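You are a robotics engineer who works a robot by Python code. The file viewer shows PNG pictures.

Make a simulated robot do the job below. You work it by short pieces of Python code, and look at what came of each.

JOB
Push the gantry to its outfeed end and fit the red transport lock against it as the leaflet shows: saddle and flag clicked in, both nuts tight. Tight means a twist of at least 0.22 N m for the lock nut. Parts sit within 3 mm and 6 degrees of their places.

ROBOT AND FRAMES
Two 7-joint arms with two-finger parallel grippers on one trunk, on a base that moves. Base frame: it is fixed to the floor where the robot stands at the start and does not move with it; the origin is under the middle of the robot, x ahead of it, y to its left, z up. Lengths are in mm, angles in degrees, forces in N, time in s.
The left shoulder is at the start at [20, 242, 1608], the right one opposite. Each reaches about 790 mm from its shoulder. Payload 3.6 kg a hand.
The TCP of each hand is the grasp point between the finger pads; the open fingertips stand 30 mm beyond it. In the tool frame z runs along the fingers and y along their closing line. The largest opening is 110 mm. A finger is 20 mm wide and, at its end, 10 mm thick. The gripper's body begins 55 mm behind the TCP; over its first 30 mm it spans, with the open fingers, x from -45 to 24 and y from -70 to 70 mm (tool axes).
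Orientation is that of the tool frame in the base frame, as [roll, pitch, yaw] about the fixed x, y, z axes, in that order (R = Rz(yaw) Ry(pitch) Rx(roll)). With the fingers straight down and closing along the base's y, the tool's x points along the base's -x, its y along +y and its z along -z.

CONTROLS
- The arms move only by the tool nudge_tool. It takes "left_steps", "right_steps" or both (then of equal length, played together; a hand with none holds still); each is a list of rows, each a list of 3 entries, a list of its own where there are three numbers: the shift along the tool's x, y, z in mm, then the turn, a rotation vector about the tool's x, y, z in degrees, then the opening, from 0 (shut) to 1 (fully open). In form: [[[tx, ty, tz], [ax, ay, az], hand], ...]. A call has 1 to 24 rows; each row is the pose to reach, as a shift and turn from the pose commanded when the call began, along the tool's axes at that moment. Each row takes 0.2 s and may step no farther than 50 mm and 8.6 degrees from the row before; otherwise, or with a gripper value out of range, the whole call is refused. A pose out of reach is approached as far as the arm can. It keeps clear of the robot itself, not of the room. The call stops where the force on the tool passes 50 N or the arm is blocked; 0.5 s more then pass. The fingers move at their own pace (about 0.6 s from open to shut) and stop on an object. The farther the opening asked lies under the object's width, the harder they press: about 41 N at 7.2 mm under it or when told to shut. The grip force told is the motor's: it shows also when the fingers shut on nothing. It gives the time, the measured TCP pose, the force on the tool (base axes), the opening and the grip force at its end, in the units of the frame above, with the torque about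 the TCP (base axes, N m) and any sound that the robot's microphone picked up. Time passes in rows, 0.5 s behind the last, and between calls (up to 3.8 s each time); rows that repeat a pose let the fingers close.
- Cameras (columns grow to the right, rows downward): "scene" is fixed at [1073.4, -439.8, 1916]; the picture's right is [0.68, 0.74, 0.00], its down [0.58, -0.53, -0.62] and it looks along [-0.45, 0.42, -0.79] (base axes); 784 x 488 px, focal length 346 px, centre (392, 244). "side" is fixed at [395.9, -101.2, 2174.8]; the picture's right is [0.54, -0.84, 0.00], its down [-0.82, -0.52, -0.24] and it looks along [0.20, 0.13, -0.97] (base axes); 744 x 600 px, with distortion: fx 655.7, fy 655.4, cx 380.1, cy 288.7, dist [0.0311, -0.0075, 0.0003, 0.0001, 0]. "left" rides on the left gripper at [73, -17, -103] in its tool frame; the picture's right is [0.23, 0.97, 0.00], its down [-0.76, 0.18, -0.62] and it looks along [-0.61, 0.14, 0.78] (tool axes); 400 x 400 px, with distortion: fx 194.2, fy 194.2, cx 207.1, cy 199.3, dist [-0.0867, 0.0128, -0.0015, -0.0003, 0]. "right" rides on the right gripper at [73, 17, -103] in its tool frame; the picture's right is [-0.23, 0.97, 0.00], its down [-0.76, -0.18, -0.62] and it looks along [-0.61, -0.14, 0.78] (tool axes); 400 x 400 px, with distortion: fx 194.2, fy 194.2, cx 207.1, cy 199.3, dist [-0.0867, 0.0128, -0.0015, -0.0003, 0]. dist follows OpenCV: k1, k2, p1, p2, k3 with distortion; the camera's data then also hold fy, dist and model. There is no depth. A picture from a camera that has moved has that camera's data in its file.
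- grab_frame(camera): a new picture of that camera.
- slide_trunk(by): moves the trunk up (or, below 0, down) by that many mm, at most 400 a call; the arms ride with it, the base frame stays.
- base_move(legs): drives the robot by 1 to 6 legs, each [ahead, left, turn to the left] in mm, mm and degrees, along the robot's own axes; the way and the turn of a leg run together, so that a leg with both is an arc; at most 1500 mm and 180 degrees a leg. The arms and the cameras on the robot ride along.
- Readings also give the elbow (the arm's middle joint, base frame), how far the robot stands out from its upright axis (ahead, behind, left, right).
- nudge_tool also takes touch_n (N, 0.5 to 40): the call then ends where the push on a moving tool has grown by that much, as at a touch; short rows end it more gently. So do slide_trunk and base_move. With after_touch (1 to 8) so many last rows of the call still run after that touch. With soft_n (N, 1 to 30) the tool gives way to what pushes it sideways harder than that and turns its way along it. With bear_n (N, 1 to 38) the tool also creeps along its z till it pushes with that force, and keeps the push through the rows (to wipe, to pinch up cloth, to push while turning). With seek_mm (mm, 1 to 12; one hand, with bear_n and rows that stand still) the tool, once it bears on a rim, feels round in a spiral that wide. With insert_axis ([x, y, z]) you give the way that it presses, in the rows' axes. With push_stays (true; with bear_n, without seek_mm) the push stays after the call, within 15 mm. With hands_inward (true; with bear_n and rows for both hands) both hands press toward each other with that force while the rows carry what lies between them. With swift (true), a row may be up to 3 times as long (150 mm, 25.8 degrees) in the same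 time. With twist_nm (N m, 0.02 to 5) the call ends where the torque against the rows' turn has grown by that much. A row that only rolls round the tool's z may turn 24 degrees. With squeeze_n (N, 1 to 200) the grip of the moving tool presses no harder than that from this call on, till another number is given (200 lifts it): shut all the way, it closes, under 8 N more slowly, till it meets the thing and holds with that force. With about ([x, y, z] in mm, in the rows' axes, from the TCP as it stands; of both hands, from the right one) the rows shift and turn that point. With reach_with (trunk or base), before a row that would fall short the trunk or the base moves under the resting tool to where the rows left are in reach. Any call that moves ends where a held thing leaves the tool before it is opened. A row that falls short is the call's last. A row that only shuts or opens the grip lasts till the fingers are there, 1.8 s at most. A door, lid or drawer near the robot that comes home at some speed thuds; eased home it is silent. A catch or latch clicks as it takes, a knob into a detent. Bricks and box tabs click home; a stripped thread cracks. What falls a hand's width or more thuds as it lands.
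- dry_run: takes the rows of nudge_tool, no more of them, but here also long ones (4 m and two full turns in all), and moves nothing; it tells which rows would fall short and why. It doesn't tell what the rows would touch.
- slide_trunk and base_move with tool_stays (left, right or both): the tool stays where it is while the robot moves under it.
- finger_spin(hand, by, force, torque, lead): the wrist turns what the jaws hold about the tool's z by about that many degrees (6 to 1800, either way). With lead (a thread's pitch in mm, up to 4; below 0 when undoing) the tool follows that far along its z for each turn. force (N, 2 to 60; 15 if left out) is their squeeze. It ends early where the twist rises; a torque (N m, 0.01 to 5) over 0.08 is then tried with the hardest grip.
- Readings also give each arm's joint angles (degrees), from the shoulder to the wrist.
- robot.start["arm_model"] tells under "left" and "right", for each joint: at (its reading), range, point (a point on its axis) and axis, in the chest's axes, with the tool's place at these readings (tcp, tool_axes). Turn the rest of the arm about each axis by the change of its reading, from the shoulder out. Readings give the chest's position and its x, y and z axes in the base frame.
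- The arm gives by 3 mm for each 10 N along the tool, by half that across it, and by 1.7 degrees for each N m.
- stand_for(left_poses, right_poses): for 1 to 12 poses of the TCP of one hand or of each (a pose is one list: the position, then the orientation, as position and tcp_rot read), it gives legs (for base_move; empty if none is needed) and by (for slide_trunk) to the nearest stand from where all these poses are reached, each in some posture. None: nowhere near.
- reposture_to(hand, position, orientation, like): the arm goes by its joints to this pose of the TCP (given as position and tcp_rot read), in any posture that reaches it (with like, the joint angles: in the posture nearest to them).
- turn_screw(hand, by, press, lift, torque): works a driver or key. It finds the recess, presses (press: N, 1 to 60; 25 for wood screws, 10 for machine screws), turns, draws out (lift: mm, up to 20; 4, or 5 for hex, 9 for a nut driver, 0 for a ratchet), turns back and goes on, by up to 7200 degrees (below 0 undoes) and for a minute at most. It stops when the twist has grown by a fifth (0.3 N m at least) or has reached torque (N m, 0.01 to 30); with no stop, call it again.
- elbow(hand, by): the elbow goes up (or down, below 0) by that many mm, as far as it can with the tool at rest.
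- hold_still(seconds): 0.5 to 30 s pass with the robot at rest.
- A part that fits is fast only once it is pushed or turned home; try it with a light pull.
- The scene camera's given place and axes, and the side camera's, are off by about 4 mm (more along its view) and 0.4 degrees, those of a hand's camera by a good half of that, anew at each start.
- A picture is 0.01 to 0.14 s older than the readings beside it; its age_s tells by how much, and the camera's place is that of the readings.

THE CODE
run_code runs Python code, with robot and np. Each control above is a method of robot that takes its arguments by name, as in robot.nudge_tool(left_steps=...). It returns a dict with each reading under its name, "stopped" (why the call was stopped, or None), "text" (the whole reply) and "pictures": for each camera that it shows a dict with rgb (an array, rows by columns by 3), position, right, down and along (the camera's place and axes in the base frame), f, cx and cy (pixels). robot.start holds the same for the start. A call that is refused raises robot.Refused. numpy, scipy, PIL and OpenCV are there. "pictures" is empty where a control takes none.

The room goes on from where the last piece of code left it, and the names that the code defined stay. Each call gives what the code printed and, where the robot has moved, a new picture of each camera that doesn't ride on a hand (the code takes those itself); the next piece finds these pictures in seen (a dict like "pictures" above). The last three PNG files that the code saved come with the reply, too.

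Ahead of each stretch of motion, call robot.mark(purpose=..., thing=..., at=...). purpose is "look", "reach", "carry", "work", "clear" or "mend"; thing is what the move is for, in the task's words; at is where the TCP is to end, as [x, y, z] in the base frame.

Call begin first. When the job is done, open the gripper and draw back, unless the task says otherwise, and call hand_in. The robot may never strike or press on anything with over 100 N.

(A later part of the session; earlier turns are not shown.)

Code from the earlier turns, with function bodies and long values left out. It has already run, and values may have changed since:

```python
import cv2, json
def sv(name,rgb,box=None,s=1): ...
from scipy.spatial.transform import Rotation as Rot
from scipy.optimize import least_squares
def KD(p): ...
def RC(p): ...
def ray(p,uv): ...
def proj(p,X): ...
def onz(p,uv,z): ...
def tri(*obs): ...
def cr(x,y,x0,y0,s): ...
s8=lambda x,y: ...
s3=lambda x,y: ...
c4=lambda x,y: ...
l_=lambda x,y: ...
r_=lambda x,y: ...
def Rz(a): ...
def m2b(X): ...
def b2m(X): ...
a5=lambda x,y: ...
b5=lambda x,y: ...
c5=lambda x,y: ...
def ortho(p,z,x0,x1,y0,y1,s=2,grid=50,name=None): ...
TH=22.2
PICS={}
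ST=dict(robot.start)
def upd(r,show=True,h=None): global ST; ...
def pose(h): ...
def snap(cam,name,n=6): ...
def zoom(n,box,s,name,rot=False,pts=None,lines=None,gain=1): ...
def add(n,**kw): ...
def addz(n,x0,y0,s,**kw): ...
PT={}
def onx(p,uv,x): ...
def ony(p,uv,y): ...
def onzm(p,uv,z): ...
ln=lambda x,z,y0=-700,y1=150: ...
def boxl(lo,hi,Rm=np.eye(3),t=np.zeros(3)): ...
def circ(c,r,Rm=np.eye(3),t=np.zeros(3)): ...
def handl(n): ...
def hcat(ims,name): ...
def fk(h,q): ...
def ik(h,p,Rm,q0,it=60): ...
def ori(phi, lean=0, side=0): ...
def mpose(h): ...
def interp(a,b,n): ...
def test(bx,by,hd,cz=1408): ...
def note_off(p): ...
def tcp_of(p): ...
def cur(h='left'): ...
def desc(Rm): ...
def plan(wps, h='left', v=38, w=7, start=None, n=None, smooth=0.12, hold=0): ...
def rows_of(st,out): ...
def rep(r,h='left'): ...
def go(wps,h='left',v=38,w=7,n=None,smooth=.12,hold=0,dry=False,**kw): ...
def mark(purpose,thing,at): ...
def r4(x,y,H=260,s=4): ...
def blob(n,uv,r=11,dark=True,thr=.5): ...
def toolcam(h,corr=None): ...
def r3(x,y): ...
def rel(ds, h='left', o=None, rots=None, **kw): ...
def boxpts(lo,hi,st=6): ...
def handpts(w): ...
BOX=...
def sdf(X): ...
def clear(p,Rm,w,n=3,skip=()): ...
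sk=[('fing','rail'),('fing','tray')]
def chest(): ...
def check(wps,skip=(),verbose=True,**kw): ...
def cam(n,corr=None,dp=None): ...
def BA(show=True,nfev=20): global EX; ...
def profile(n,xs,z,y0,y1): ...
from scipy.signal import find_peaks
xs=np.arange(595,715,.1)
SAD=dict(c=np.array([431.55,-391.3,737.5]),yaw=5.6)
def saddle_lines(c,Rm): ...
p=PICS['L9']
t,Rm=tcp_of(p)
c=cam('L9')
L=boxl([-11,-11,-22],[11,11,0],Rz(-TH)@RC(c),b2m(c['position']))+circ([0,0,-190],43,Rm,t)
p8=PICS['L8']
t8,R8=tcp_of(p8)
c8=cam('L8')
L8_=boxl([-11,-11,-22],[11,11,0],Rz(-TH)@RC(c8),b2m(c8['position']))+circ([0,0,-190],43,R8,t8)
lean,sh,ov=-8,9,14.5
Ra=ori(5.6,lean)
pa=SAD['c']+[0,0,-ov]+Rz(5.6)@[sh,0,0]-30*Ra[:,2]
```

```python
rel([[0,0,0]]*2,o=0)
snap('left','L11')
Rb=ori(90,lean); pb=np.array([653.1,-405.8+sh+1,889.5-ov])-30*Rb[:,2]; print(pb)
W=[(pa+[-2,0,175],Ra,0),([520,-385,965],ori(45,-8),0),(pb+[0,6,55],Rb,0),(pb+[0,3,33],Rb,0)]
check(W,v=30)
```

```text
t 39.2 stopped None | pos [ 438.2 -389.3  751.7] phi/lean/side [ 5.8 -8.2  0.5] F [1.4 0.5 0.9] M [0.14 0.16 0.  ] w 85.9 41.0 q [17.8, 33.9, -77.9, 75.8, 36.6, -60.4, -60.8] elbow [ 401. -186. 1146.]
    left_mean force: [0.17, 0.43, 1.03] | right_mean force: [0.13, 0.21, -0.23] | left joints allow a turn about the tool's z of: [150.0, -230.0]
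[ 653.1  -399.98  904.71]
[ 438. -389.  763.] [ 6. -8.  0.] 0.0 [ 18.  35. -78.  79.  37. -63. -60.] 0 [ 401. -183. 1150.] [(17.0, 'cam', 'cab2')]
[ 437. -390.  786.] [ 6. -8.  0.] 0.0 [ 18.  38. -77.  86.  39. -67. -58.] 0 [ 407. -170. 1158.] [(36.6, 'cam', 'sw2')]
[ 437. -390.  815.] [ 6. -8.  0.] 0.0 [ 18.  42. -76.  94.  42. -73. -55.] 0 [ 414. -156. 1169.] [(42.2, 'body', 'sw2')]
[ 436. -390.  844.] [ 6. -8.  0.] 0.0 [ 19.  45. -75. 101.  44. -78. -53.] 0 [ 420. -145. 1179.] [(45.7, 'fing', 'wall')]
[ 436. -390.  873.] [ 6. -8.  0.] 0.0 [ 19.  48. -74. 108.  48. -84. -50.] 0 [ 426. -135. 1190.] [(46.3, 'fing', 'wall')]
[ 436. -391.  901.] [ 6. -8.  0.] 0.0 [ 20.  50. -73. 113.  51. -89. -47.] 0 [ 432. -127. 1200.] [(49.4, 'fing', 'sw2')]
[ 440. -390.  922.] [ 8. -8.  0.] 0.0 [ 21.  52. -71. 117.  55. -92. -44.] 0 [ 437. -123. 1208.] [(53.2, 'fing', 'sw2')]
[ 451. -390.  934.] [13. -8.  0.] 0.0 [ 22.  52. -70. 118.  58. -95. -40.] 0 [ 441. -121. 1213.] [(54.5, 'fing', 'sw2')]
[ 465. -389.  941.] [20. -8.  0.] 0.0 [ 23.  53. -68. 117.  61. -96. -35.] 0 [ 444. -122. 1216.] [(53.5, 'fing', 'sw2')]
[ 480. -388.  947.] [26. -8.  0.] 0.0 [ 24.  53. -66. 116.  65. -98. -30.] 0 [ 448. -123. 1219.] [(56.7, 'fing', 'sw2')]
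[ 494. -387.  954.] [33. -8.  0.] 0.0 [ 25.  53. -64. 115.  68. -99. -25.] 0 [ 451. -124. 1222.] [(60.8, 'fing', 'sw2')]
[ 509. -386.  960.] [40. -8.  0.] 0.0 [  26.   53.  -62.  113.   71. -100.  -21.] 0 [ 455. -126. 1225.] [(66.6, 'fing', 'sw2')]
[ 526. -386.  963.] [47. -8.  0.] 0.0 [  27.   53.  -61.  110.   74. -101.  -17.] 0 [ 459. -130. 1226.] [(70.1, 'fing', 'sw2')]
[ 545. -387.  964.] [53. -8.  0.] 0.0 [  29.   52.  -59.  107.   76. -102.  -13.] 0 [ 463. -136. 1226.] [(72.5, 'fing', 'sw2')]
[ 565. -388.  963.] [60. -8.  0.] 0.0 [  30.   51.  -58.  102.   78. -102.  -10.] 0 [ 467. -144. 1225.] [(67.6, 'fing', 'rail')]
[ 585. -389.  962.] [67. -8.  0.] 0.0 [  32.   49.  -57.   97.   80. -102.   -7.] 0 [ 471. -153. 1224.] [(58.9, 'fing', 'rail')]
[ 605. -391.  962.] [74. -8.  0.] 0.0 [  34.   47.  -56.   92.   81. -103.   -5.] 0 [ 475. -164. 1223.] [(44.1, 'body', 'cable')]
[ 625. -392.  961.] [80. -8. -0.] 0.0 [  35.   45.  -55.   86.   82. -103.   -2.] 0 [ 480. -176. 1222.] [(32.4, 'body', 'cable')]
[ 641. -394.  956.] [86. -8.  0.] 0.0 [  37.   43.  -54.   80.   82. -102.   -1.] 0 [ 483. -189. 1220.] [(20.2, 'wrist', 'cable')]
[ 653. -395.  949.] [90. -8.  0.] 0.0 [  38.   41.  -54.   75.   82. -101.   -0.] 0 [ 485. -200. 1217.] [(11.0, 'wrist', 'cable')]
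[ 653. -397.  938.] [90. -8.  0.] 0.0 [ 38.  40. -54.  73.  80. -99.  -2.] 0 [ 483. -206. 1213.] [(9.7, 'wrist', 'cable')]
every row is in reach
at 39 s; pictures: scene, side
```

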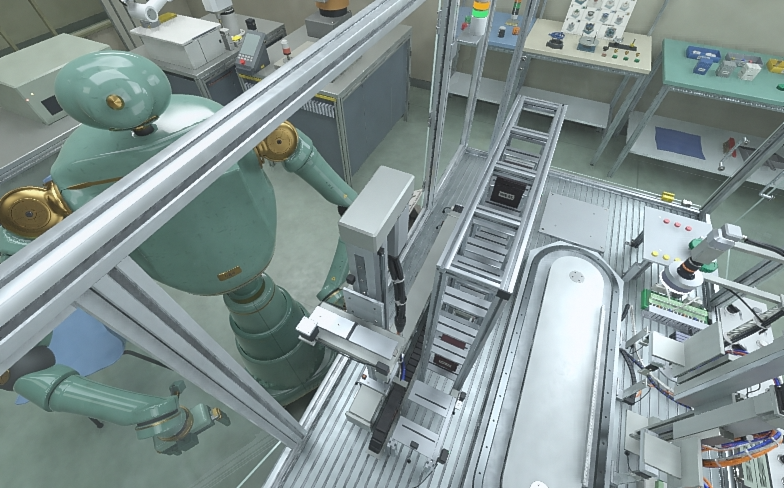

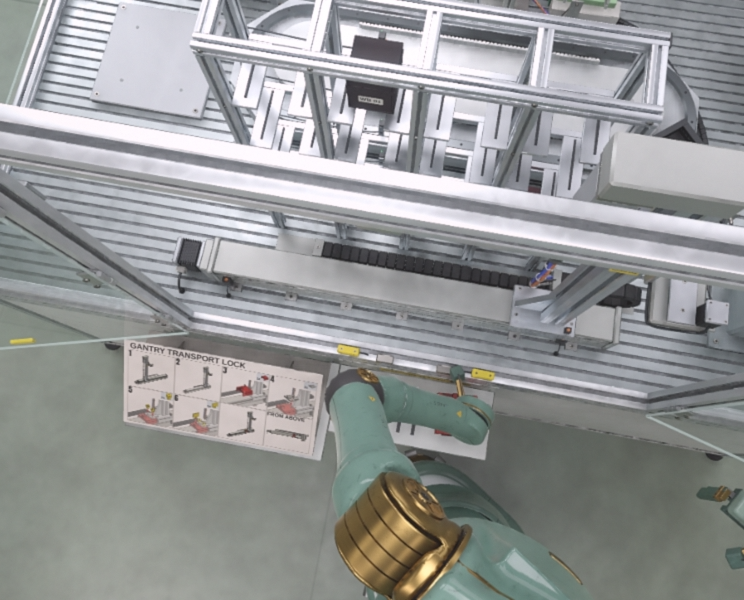

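```python
mark('carry','saddle',pb)
go(W,v=30)
snap('left','L12');snap('side','S5');snap('scene','C5')
RAIL=[np.array([[x,y,877.5] for y in np.linspace(-451,-250,8)]) for x in(619.5,686.8)]+boxl([611,-580,879],[696,-451.3,889.5])
zoom(cam('L12'),(60,0,360,260),5,'a.png',lines=RAIL);zoom(cam('S5'),(440,260,585,370),10,'b.png');
```

```text
t 43.8 stopped None | pos [ 654.  -397.4  936.3] phi/lean/side [89.8 -7.6  0. ] F [-0.1  0.1 -5.1] M [ 0.    0.   -0.01] w 85.9 40.9 q [37.8, 40.5, -54.5, 73.3, 80.3, -98.4, -2.0] elbow [ 485. -205. 1214.]
    left joints allow a turn about the tool's z of: [170.0, -230.0]
at 44 s; pictures: scene, side, a.png, b.png
```

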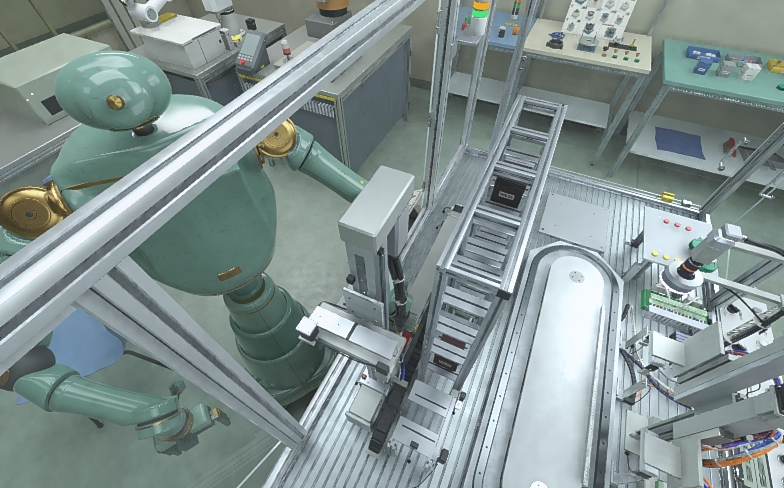

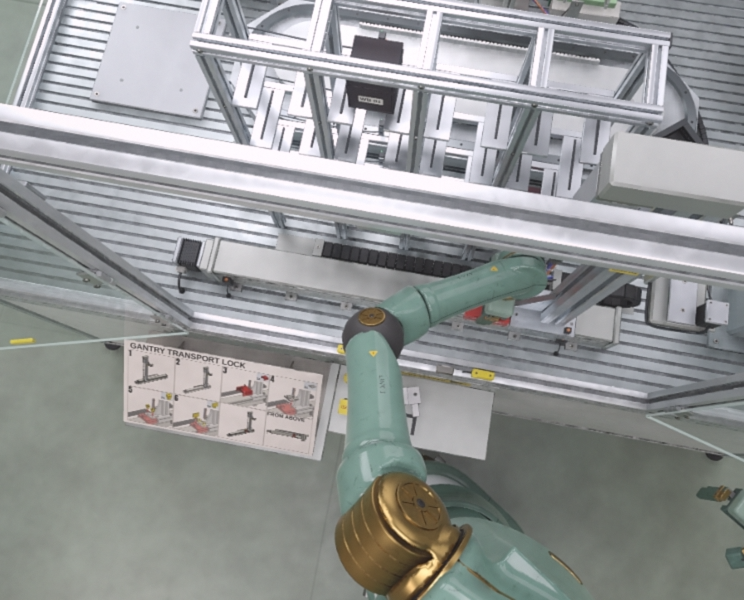

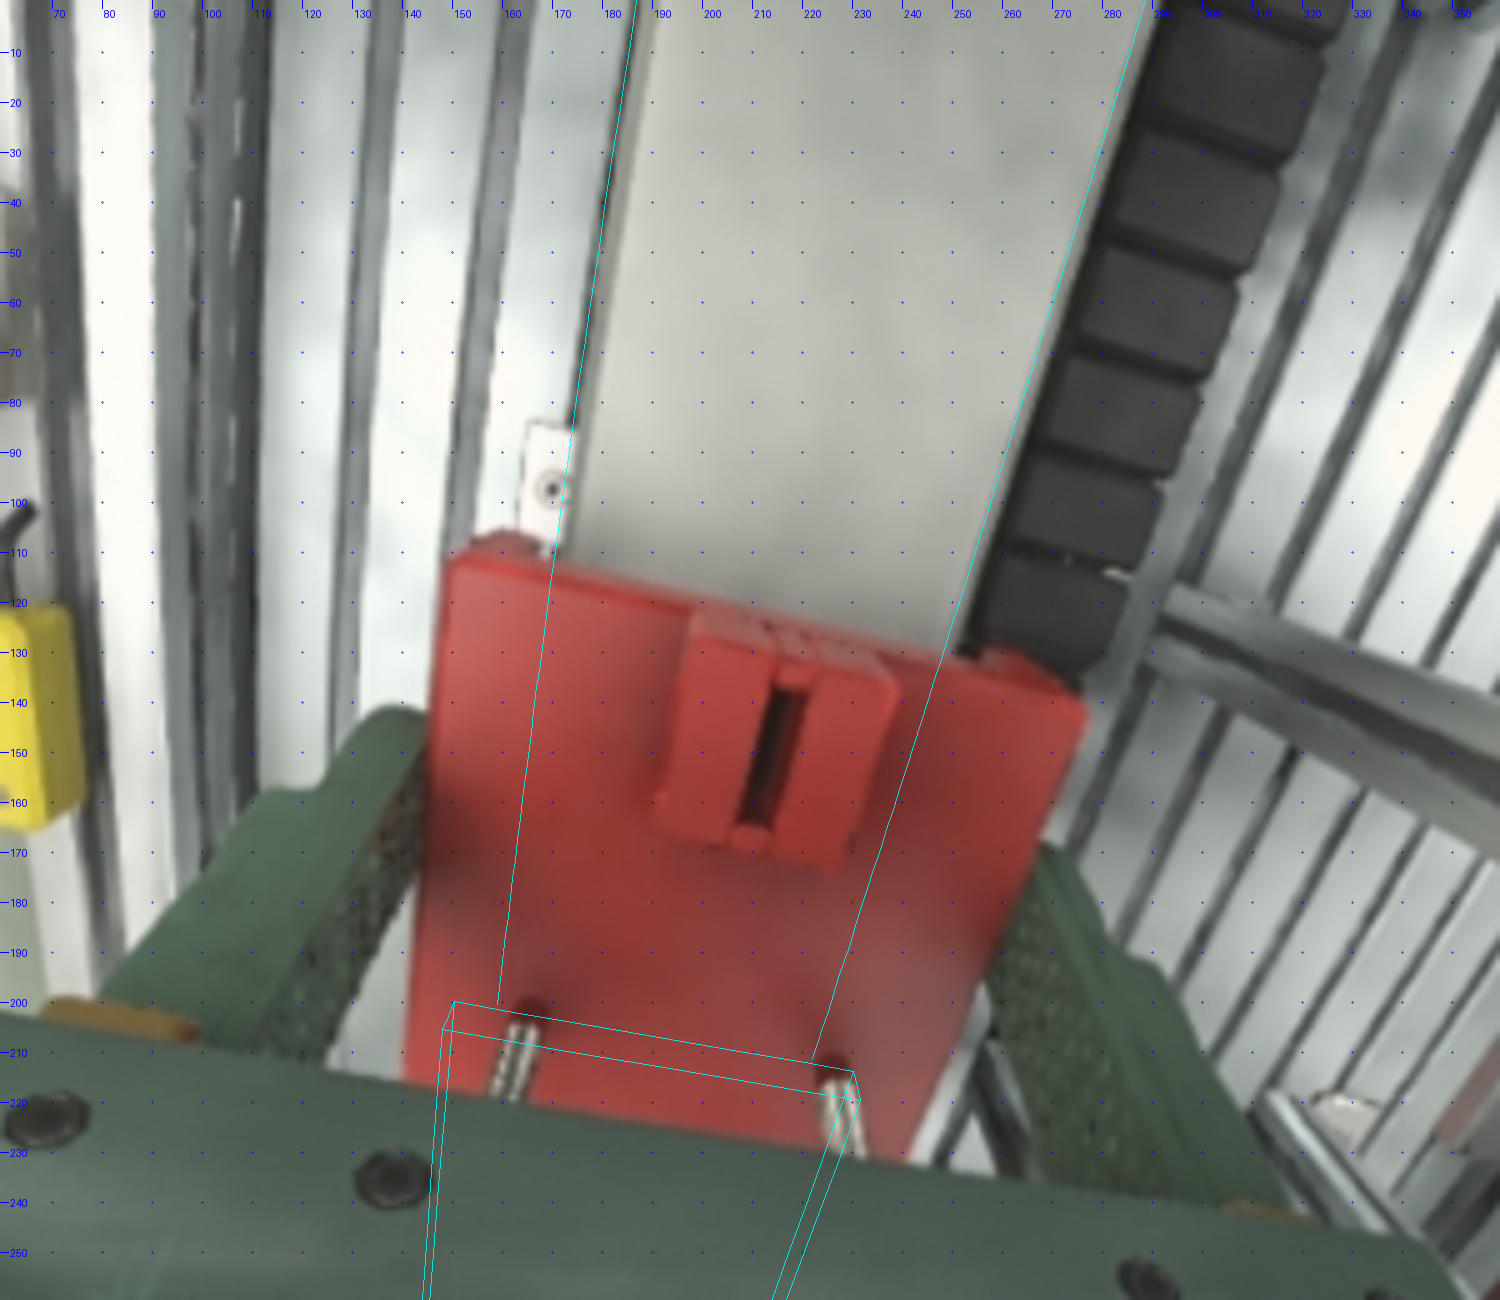

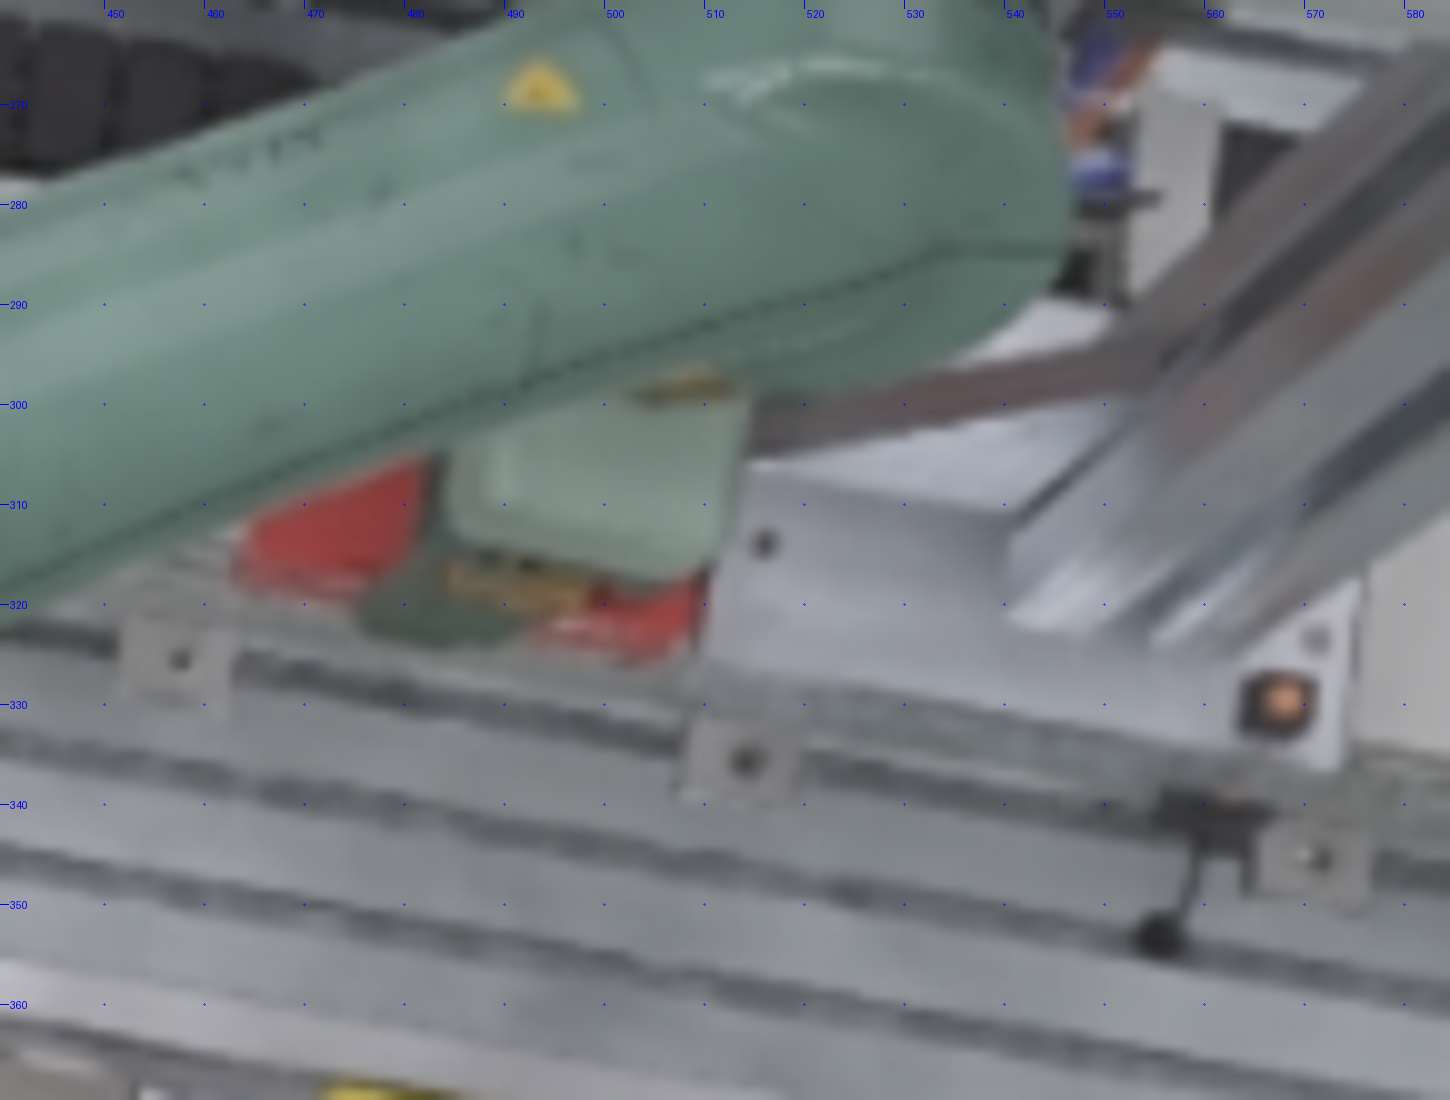

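```python
def fitpose(obs,c0,R0,sp=(3,3,3),sr=(2,2,2),px=.5):
    # obs: list of (camera, local point, uv)
    def f(x):
        Rm=Rot.from_rotvec(x[3:],degrees=True).as_matrix()@R0
        return np.r_[x[:3]/sp,x[3:]/sr,np.concatenate([(proj(c,m2b(c0+x[:3]+Rm@np.array(X,float)))-uv)/px for c,X,uv in obs])]
    s=least_squares(f,np.zeros(6),loss='soft_l1'); print('res',(s.fun[6:]*px).round(1),'drot',s.x[3:])
    return c0+s.x[:3],Rot.from_rotvec(s.x[3:],degrees=True).as_matrix()@R0
z5=lambda x,y:cr(x,y,60,0,5)
c=cam('L12')
print('ft4',onzm(c,z5(552,489),809.5),PT['ft4'])
for y0,y1 in [(-365,-345),(-345,-325),(-325,-305)]:
    g=np.gradient(profile('L12',xs,876.5,y0,y1))*10; pk,_=find_peaks(np.abs(g),height=3,distance=8,prominence=2)
    print([(float(round(xs[i],1)),round(g[i])) for i in pk])
so=[(c,[42.5,42.5,0],z5(446,560)),(c,[42.5,-42.5,0],z5(1091,712)),(c,[-19.3,24,0],z5(530,1012)),(c,[-19.3,-24,0],z5(832,1066)),(c,[31.8,0,18],z5(772,757)),(c,[42.5,42.5,-36],z5(497,527)),(c,[42.5,-42.5,-36],z5(1022,655))]
cs,Rs=fitpose(so,np.array([653,-403,922.]),Rz(90),sr=(.5,.7,1)); print(cs)
zoom(c,(130,80,300,240),8,'a.png',lines=RAIL+saddle_lines(cs,Rs));zoom(cam('S5'),(440,290,540,345),14,'b.png',lines=saddle_lines(cs,Rs)+RAIL);
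```

```text
ft4 [ 609.1  -358.98  809.5 ] [ 608.11 -357.68  809.38]
[(600.8, -100), (602.3, 35), (604.4, -8), (606.1, 69), (608.2, -7), (611.9, -34), (613.0, 38), (614.9, -11), (617.7, 5), (619.8, -49), (622.1, 31), (624.0, -3), (686.9, -20), (688.9, -51), (693.1, 6)]
[(600.8, -106), (602.3, 39), (604.8, -12), (606.1, 101), (615.5, -6), (618.2, -95), (619.9, 53), (622.3, 47), (686.8, -30), (689.0, -69), (690.8, 8), (692.4, 8)]
[(601.1, -70), (602.4, 35), (604.9, -10), (606.2, 69), (607.7, -5), (615.5, -5), (618.3, -70), (619.9, 64), (621.0, -4), (622.4, 52), (623.9, -4), (686.9, -36), (689.0, -71), (690.7, 5), (692.4, 10)]
res [-0.6 -0.6  0.5  0.1  0.1 -0.2  0.1 -0.3  0.   0.4  0.3  0.5 -0.9  0.1] drot [-0.03 -0.13 -0.21]
[ 653.79 -402.84  922.48]
at 44 s; pictures: a.png, b.png
```

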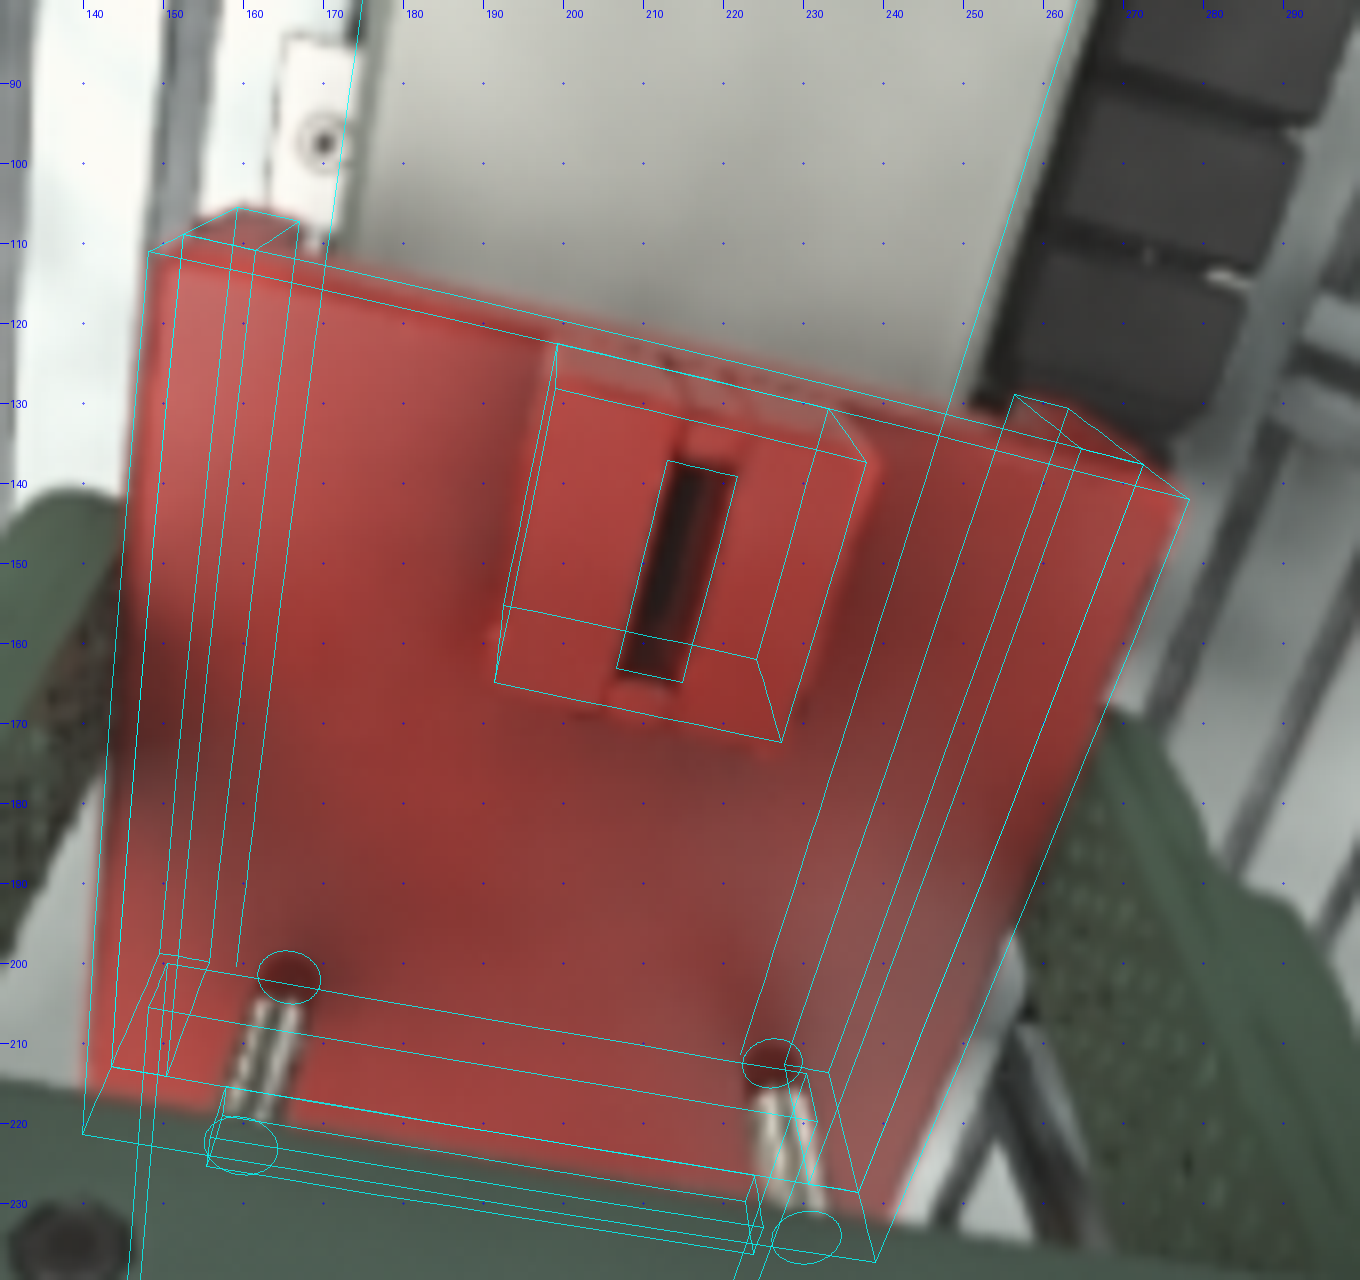

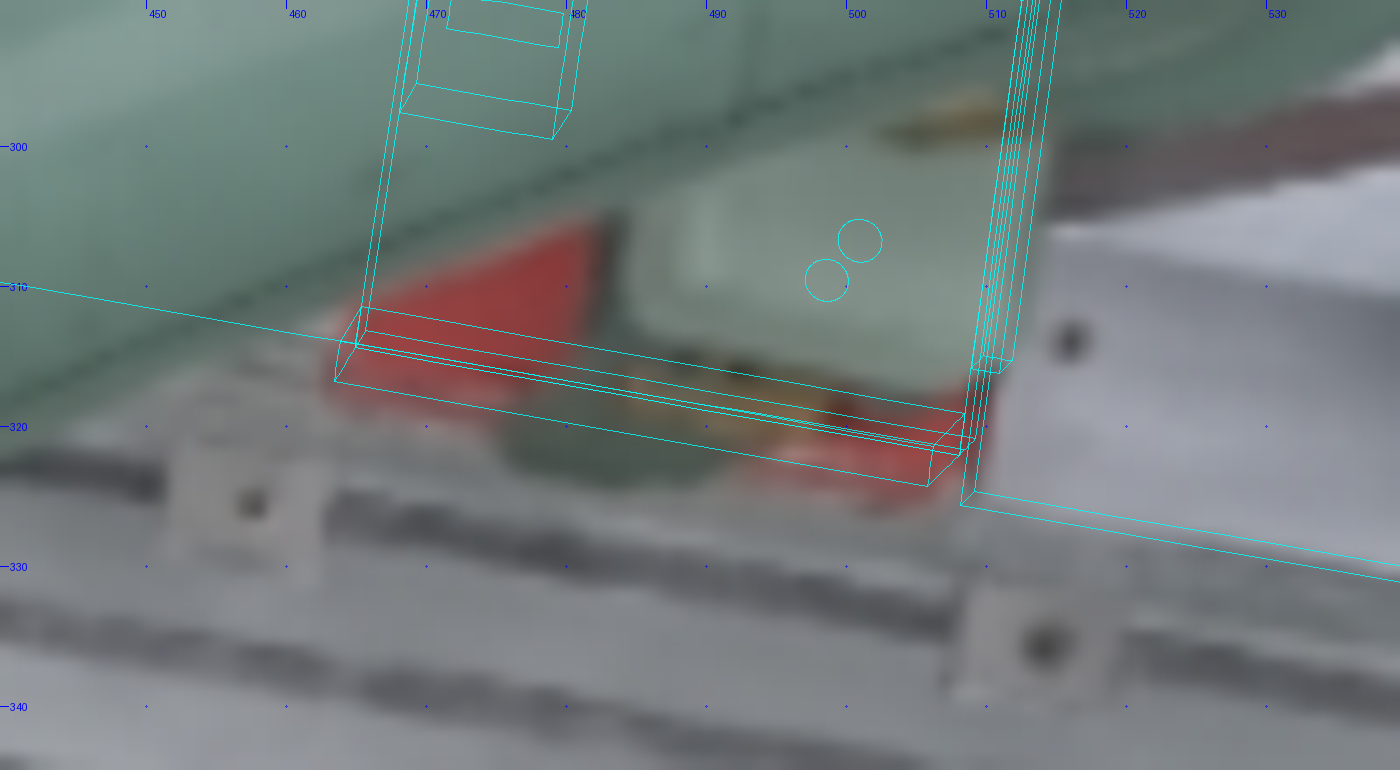

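```python
TS=tcp_of(PICS['L12']); SINH=(TS[1].T@(cs-TS[0]),TS[1].T@Rs)
ds=[[.7,-1.4,-4],[.7,-2.7,-8]]+[[.7,-2.7,-z] for z in (12,16,20,23,26,28,30,32,34,36)]
rel(ds,rots=[[0,.1,.2]]*len(ds),touch_n=6)
snap('left','L13');zoom(cam('L13'),(60,0,360,260),5,'a.png',lines=RAIL);
```

```text
t 46.7 stopped stopped in row 12 (left hand): the force on the tool changed by as much as was asked; the commanded pose now lies on the row's line, as far along as the tool got | pos [ 653.  -398.4  906.8] phi/lean/side [90.2 -7.9  0.2] F [-1.1  0.8 -4.8] M [0.31 0.   0.13] w 85.9 41.0 q [37.3, 36.9, -55.0, 66.1, 76.7, -93.3, -6.2] elbow [ 477. -222. 1204.]
    left joints allow a turn about the tool's z of: [160.0, -180.0] | heard: snap | stopped in row 12 (left hand): the force on the tool changed by as much as was asked; the commanded pose now lies on the row's line, as far along as the tool got
at 47 s; pictures: scene, side, a.png
```

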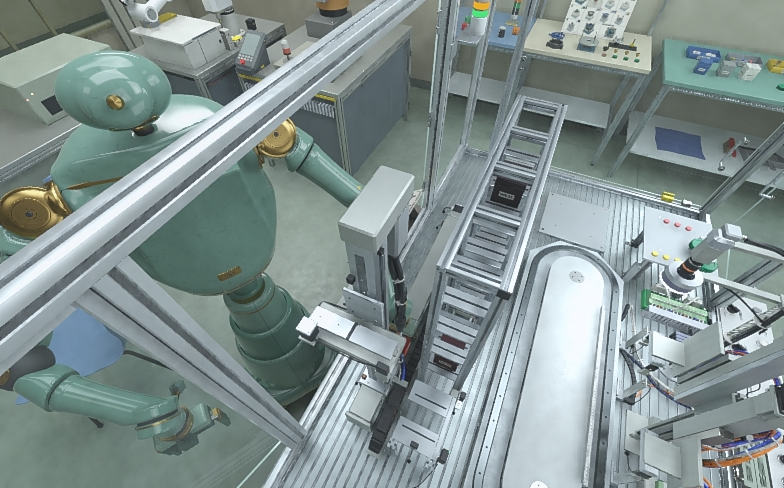

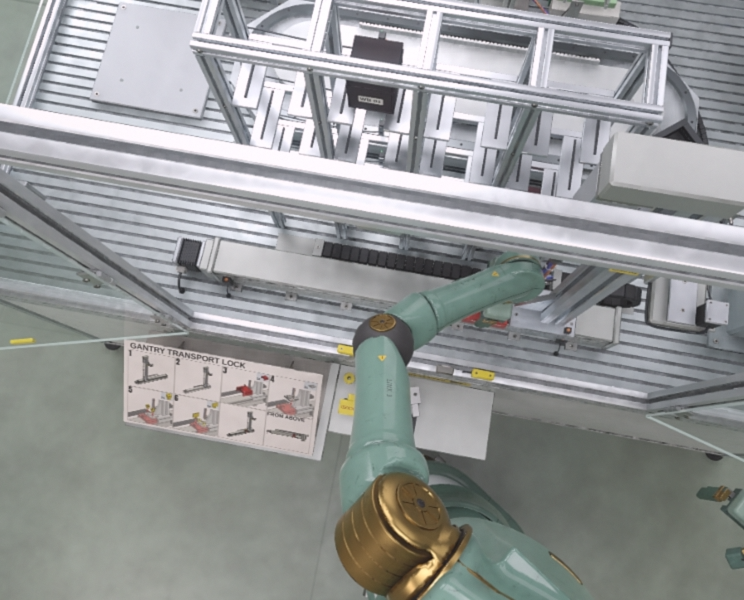

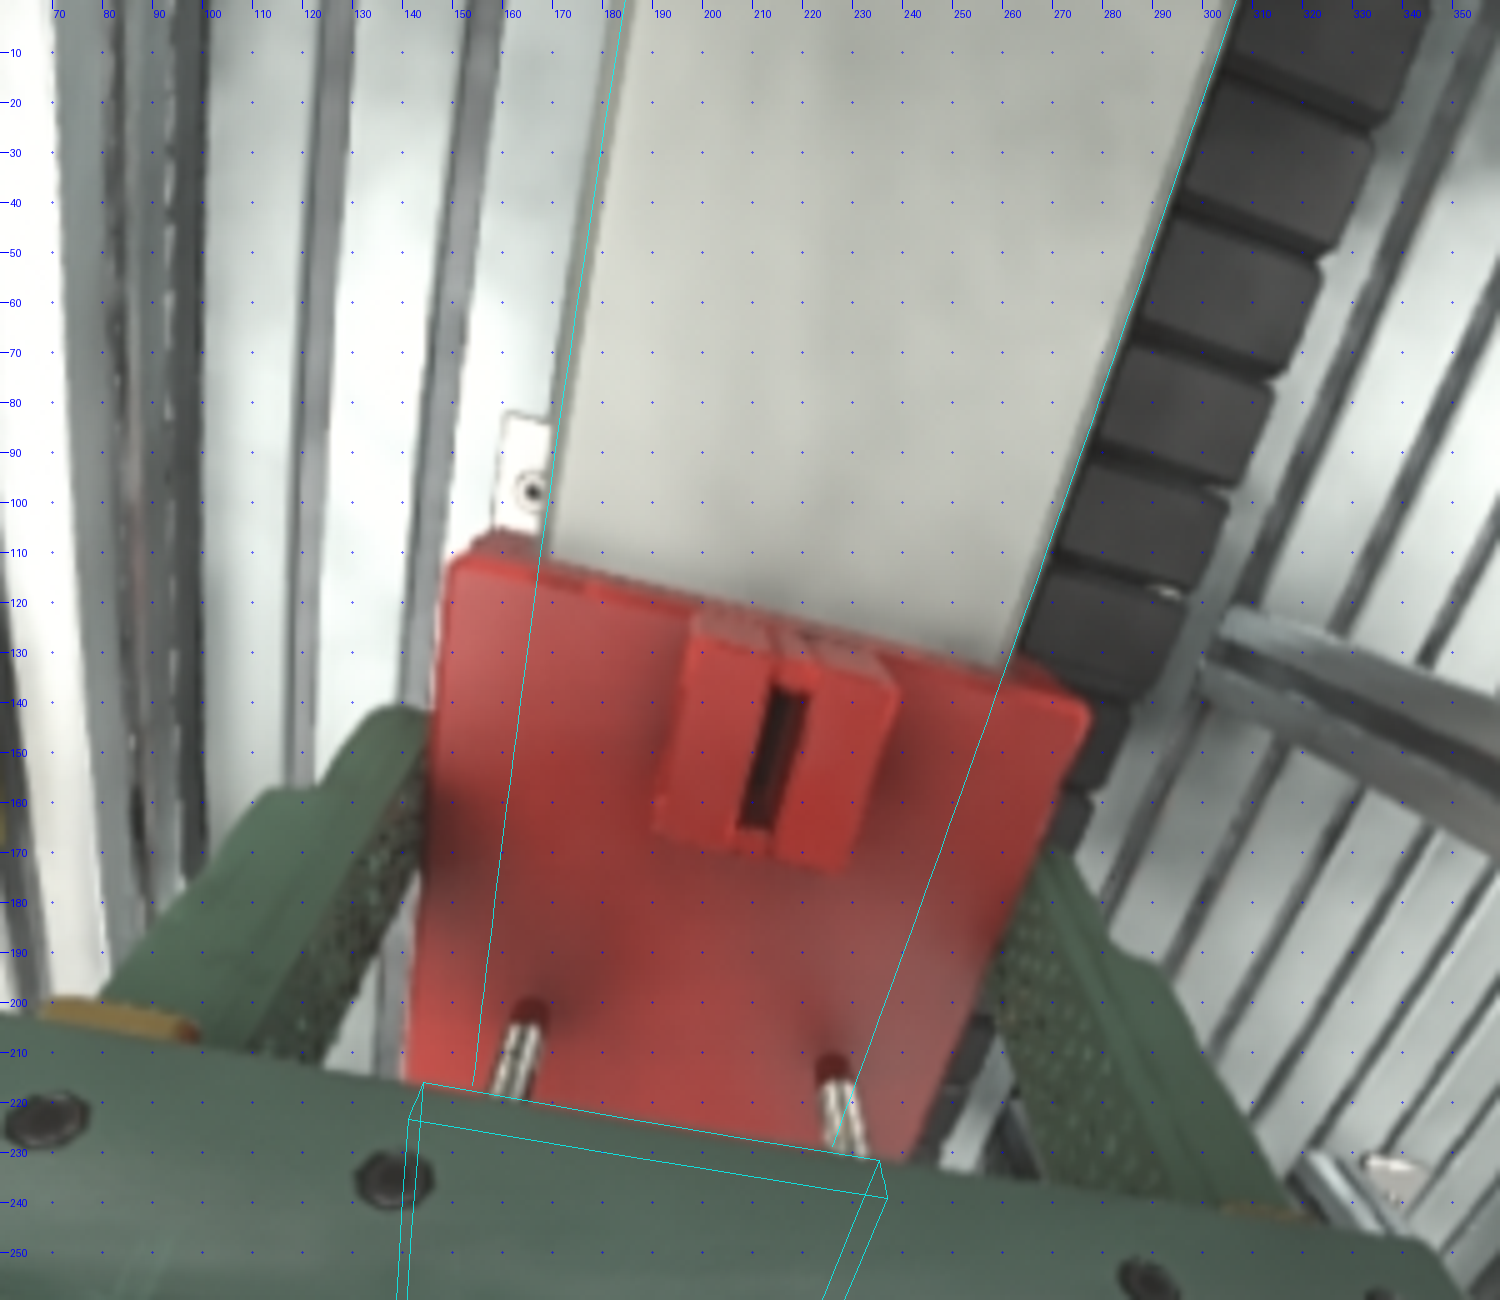

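```python
def railw(n):
    g=np.gradient(profile(n,xs,876.5,-350,-325))*10; pk,_=find_peaks(np.abs(g),height=15,distance=8,prominence=8)
    print(n,[(float(round(xs[i],1)),round(g[i])) for i in pk if 612<xs[i]<695], onzm(cam(n),blob(n,(166,98),4),809.5))
mark('work','saddle',pb)
rel([[0,0,-z] for z in(2,4,6,8,8,8)]); snap('left','L14')
rel([[0,0,z] for z in(3,6,8,9.2,10,10,10)]); snap('left','L15')
for n in ['L13','L14','L15']: railw(n)
hcat([zoom(cam(n),(140,60,290,200),4,None) for n in ['L13','L14','L15']],'a.png')
```

```text
t 48.0 stopped None | pos [ 652.9 -398.4  906.7] phi/lean/side [90.2 -7.9  0.2] F [-5.   6.2 13. ] M [ 0.   -0.65 -0.13] w 85.9 41.1 q [37.4, 36.5, -54.9, 65.2, 76.6, -93.1, -6.8] elbow [ 476. -221. 1205.]
    left_mean force: [-5.5, 4.32, 12.98] | right_mean force: [-0.65, -0.14, -0.47] | left joints allow a turn about the tool's z of: [160.0, -180.0]
t 49.5 stopped None | pos [ 653.  -398.3  906.7] phi/lean/side [90.3 -7.8  0.2] F [ -3.   -1.3 -13.9] M [ 0.11 -0.91 -0.04] w 85.9 40.6 q [37.1, 37.1, -54.9, 66.4, 76.7, -93.3, -6.1] elbow [ 481. -219. 1206.]
    left_mean force: [-0.71, -0.73, -13.38] | right_mean force: [0.17, 0.47, 0.39] | left joints allow a turn about the tool's z of: [160.0, -180.0]
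L13 [(617.5, -75), (620.6, 70), (685.4, -42), (687.3, -77), (688.7, 16)] [ 608.51 -358.82  809.5 ]
L14 [(617.5, -72), (620.5, 68), (685.3, -40), (687.1, -74), (688.6, 16)] [ 608.37 -358.85  809.5 ]
L15 [(617.6, -73), (620.6, 70), (685.3, -42), (687.3, -76), (688.7, 16)] [ 608.12 -359.07  809.5 ]
at 50 s; pictures: scene, side, a.png
```

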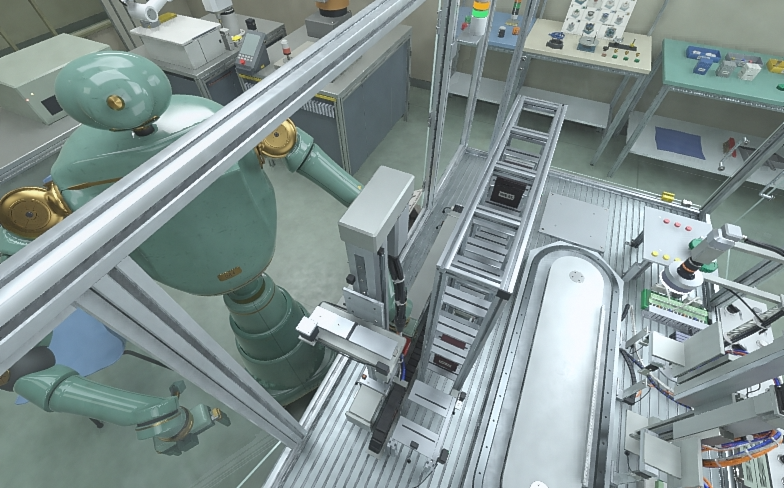

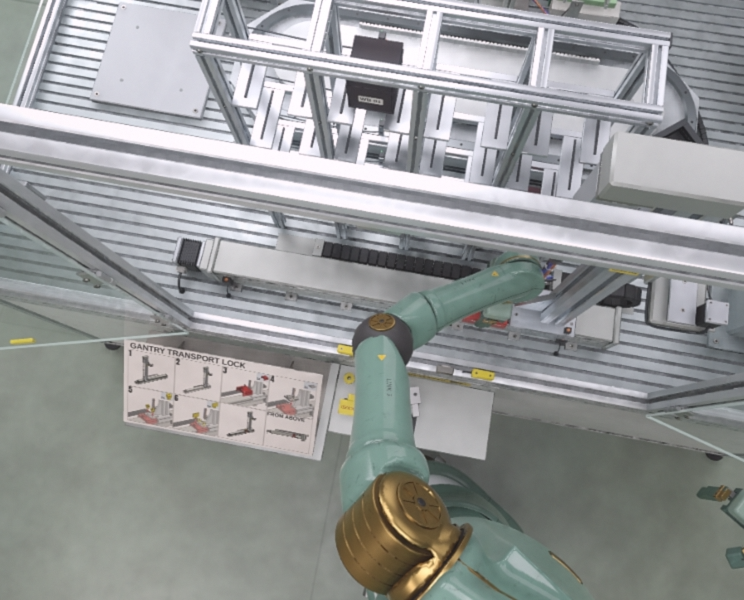

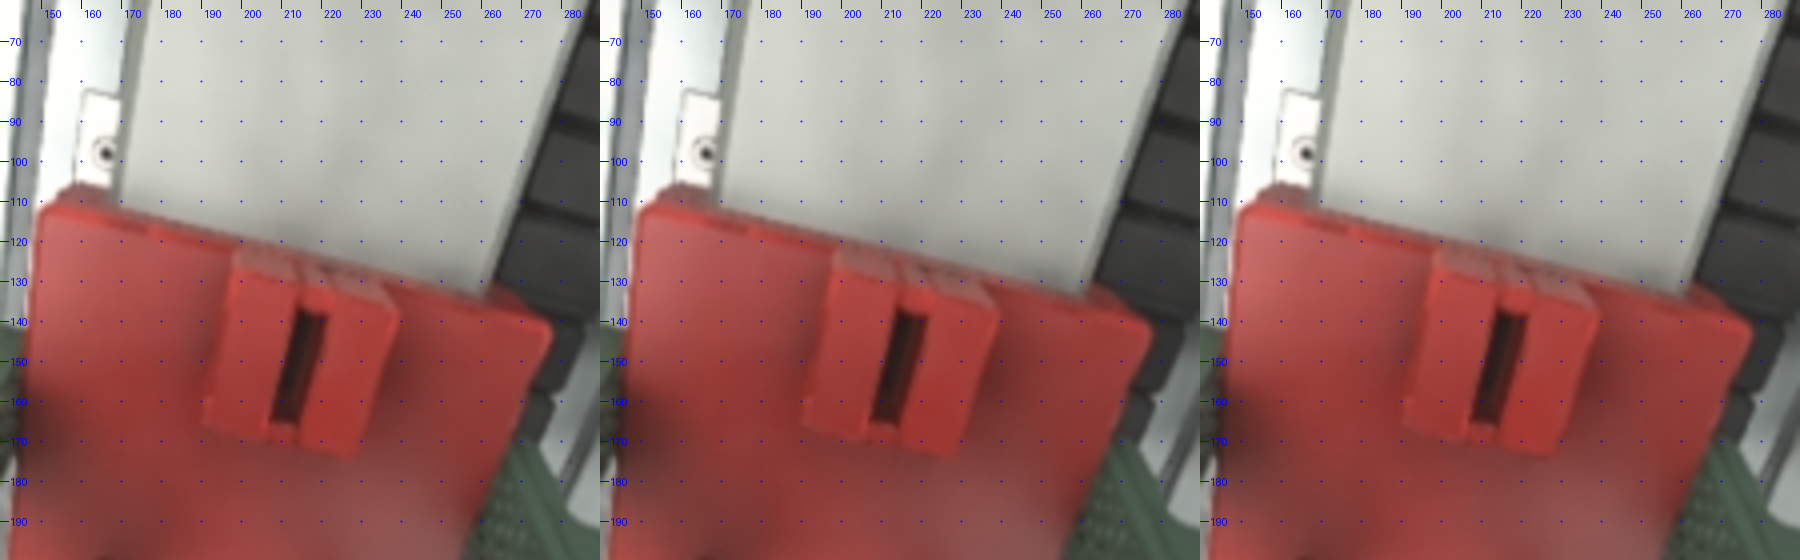

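```python
zoom(cam('L10'),(0,60,125,180),12,'a.png')
z4=lambda x,y:cr(x,y,0,0,4)
addz('L10',0,0,4,hole1=(97,410),hole2=(351,407),s_br=(1119,572),s_bl=(602,450),c_br=(388,307),c_fr=(425,523),c_fl=(82,523),rib_br=(188,308),rib_fr=(244,533),rib_bl=(108,311),rib_fl=(176,533),p1l=(164,654),p1r=(268,657))
addz('L12',60,0,5,ft4=(552,489))
BA(show=['hole1','hole2','c_br','c_fr','c_fl','c_bl','rib_br','rib_fr','rib_bl','rib_fl','p1l','p1r','la_a','la_d'],nfev=12)
c=cam('L10')
print('sill edge',[onx(c,z4(*u),499) for u in [(950,15),(1300,195),(1595,355)]],[onx(c,z4(*u),497) for u in [(950,15),(1300,195),(1595,355)]],b2m(c['position']))
print('sill edge L9',[onzm(cam('L9'),z4(*u),843) for u in [(200,210),(500,297),(1300,583)]])
print('latch1',[onzm(cam('L9'),cr(*u,5,15,10),z) for u,z in [((240,315),843),((232,105),843),((150,300),852),((140,90),852)]])
print('hole',[np.linalg.norm(onzm(c,z4(*a),716.5)-onzm(c,z4(*b),716.5)) for a,b in [((331,403),(371,411)),((348,386),(354,429))]])
print('plate bottom',onx(c,z4(440,521),PT['c_fr'][0]),ony(c,z4(440,521),PT['c_fr'][1]),ony(c,z4(286,655),PT['p1r'][1]))
```

```text
scene [-0.04  1.04  0.81  0.01 -0.1   0.01]
side [ 0.82  2.43  3.88 -0.08 -0.01  0.14]
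left [ 1.45  1.82  0.32  0.04  0.17 -0.01]
right [-1.33  0.64 -2.13 -0.04  0.37  0.05]
base [-0.59  0.64  0.17  0.   -0.   -0.04]
[ 23.14  46.25  25.42 -64.81   9.7    1.18] 77.61402108447068
L1 [-0.01  0.07  0.55] [-0.03  0.02 -0.03] [ 0.67  0.22 -0.43]
L10 [-0.72  0.62  0.41] [ 0.01  0.04 -0.01] [ 0.5   0.6  -0.11]
L12 [ 0.02  0.33 -0.03] [ 0.02  0.01 -0.  ] [-2.32  0.18  1.21]
L2 [-0.21  0.26 -0.7 ] [ 0.04  0.08 -0.03] [-0.63  0.25  0.46]
L3 [-0.18 -0.48 -0.2 ] [-0.03  0.   -0.01] [ 0.22 -0.35  1.03]
L7 [ 0.56 -0.19  0.49] [-0.   -0.02  0.  ] [ 0.7  -0.74  1.43]
L8 [ 0.35 -0.04 -1.97] [ 0.07 -0.08  0.03] [ 1.82  0.37 -0.32]
L9 [-0.19 -0.27 -0.26] [ 0.01  0.01 -0.04] [1.05 0.29 1.28]
R1 [ 0.25  0.04 -0.54] [-0.06 -0.02 -0.  ] [ 0.25  0.32 -0.32]
left0 [ 0.16 -0.09  0.5 ] [-0.07 -0.1   0.11] [ 1.81 -0.62  1.32]
right0 [-0.13 -0.12  1.15] [ 0.03 -0.01 -0.04] [-0.97 -0.35 -0.56]
hole1 [ 446.5 -250.2  715.5] {'side0': 0.2, 'left0': 0.3, 'right0': 0.1, 'R1': 0.2, 'L1': 0.4, 'L9': 0.1, 'L10': 0.2}
hole2 [ 460.3 -296.2  715.2] {'side0': 0.1, 'right0': 0.2, 'L1': 0.0, 'L9': 0.2, 'L10': 0.1}
p1l [ 400.  -259.5  715. ] {'side0': 0.6, 'R1': 0.2, 'L1': 0.4, 'L9': 0.5, 'L10': 0.5}
p1r [ 406.1 -281.4  714.6] {'side0': 0.4, 'R1': 0.2, 'L1': 0.6, 'L10': 0.3}
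c_bl [ 458.7 -236.9  715.2] {'side0': 0.2, 'R1': 0.0, 'L9': 0.1}
c_br [ 478.1 -301.   714.8] {'side0': 0.2, 'L9': 0.3, 'L10': 0.1}
c_fl [ 425.  -246.5  717. ] {'side0': 0.1, 'R1': 0.2, 'L9': 0.5, 'L10': 0.1}
c_fr [ 443.9 -311.3  715.5] {'side0': 0.1, 'R1': 0.3, 'L9': 0.2, 'L10': 0.2}
la_a [ 513.3 -326.5  851.3] {'L8': 0.2, 'L9': 0.1}
la_d [ 500.3 -326.9  852.8] {'L8': 0.0, 'L9': 0.0}
rib_br [ 470.4 -275.8  727.7] {'L9': 0.5, 'side0': 0.3, 'L10': 0.1}
rib_fr [ 436.3 -284.4  726.8] {'L9': 0.3, 'side0': 0.1, 'L1': 0.5, 'L10': 0.1}
rib_bl [ 466.5 -263.1  727.9] {'L9': 0.5, 'side0': 0.2, 'L10': 0.2}
rib_fl [ 432.7 -272.1  726.9] {'L9': 0.2, 'side0': 0.4, 'L1': 0.5, 'L10': 0.1}
sill edge [array([ 499.  , -371.15,  845.42]), array([ 499.  , -379.33,  845.32]), array([ 499.  , -387.6 ,  845.99])] [array([ 497.  , -370.93,  851.24]), array([ 497.  , -376.64,  851.17]), array([ 497.  , -382.41,  851.64])] [ 492.38 -370.42  864.69]
sill edge L9 [array([ 500.37, -252.73,  843.  ]), array([ 501.32, -309.62,  843.  ]), array([ 502.87, -490.94,  843.  ])]
latch1 [array([ 500.13, -237.08,  843.  ]), array([ 513.16, -237.57,  843.  ]), array([ 500.02, -237.58,  852.  ]), array([ 512.28, -238.27,  852.  ])]
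hole [np.float64(7.105104093638882), np.float64(7.0352828333742226)]
plate bottom [ 443.9  -312.78  711.91] [ 442.65 -311.29  707.98] [ 404.26 -281.39  708.02]
at 50 s; pictures: a.png
```

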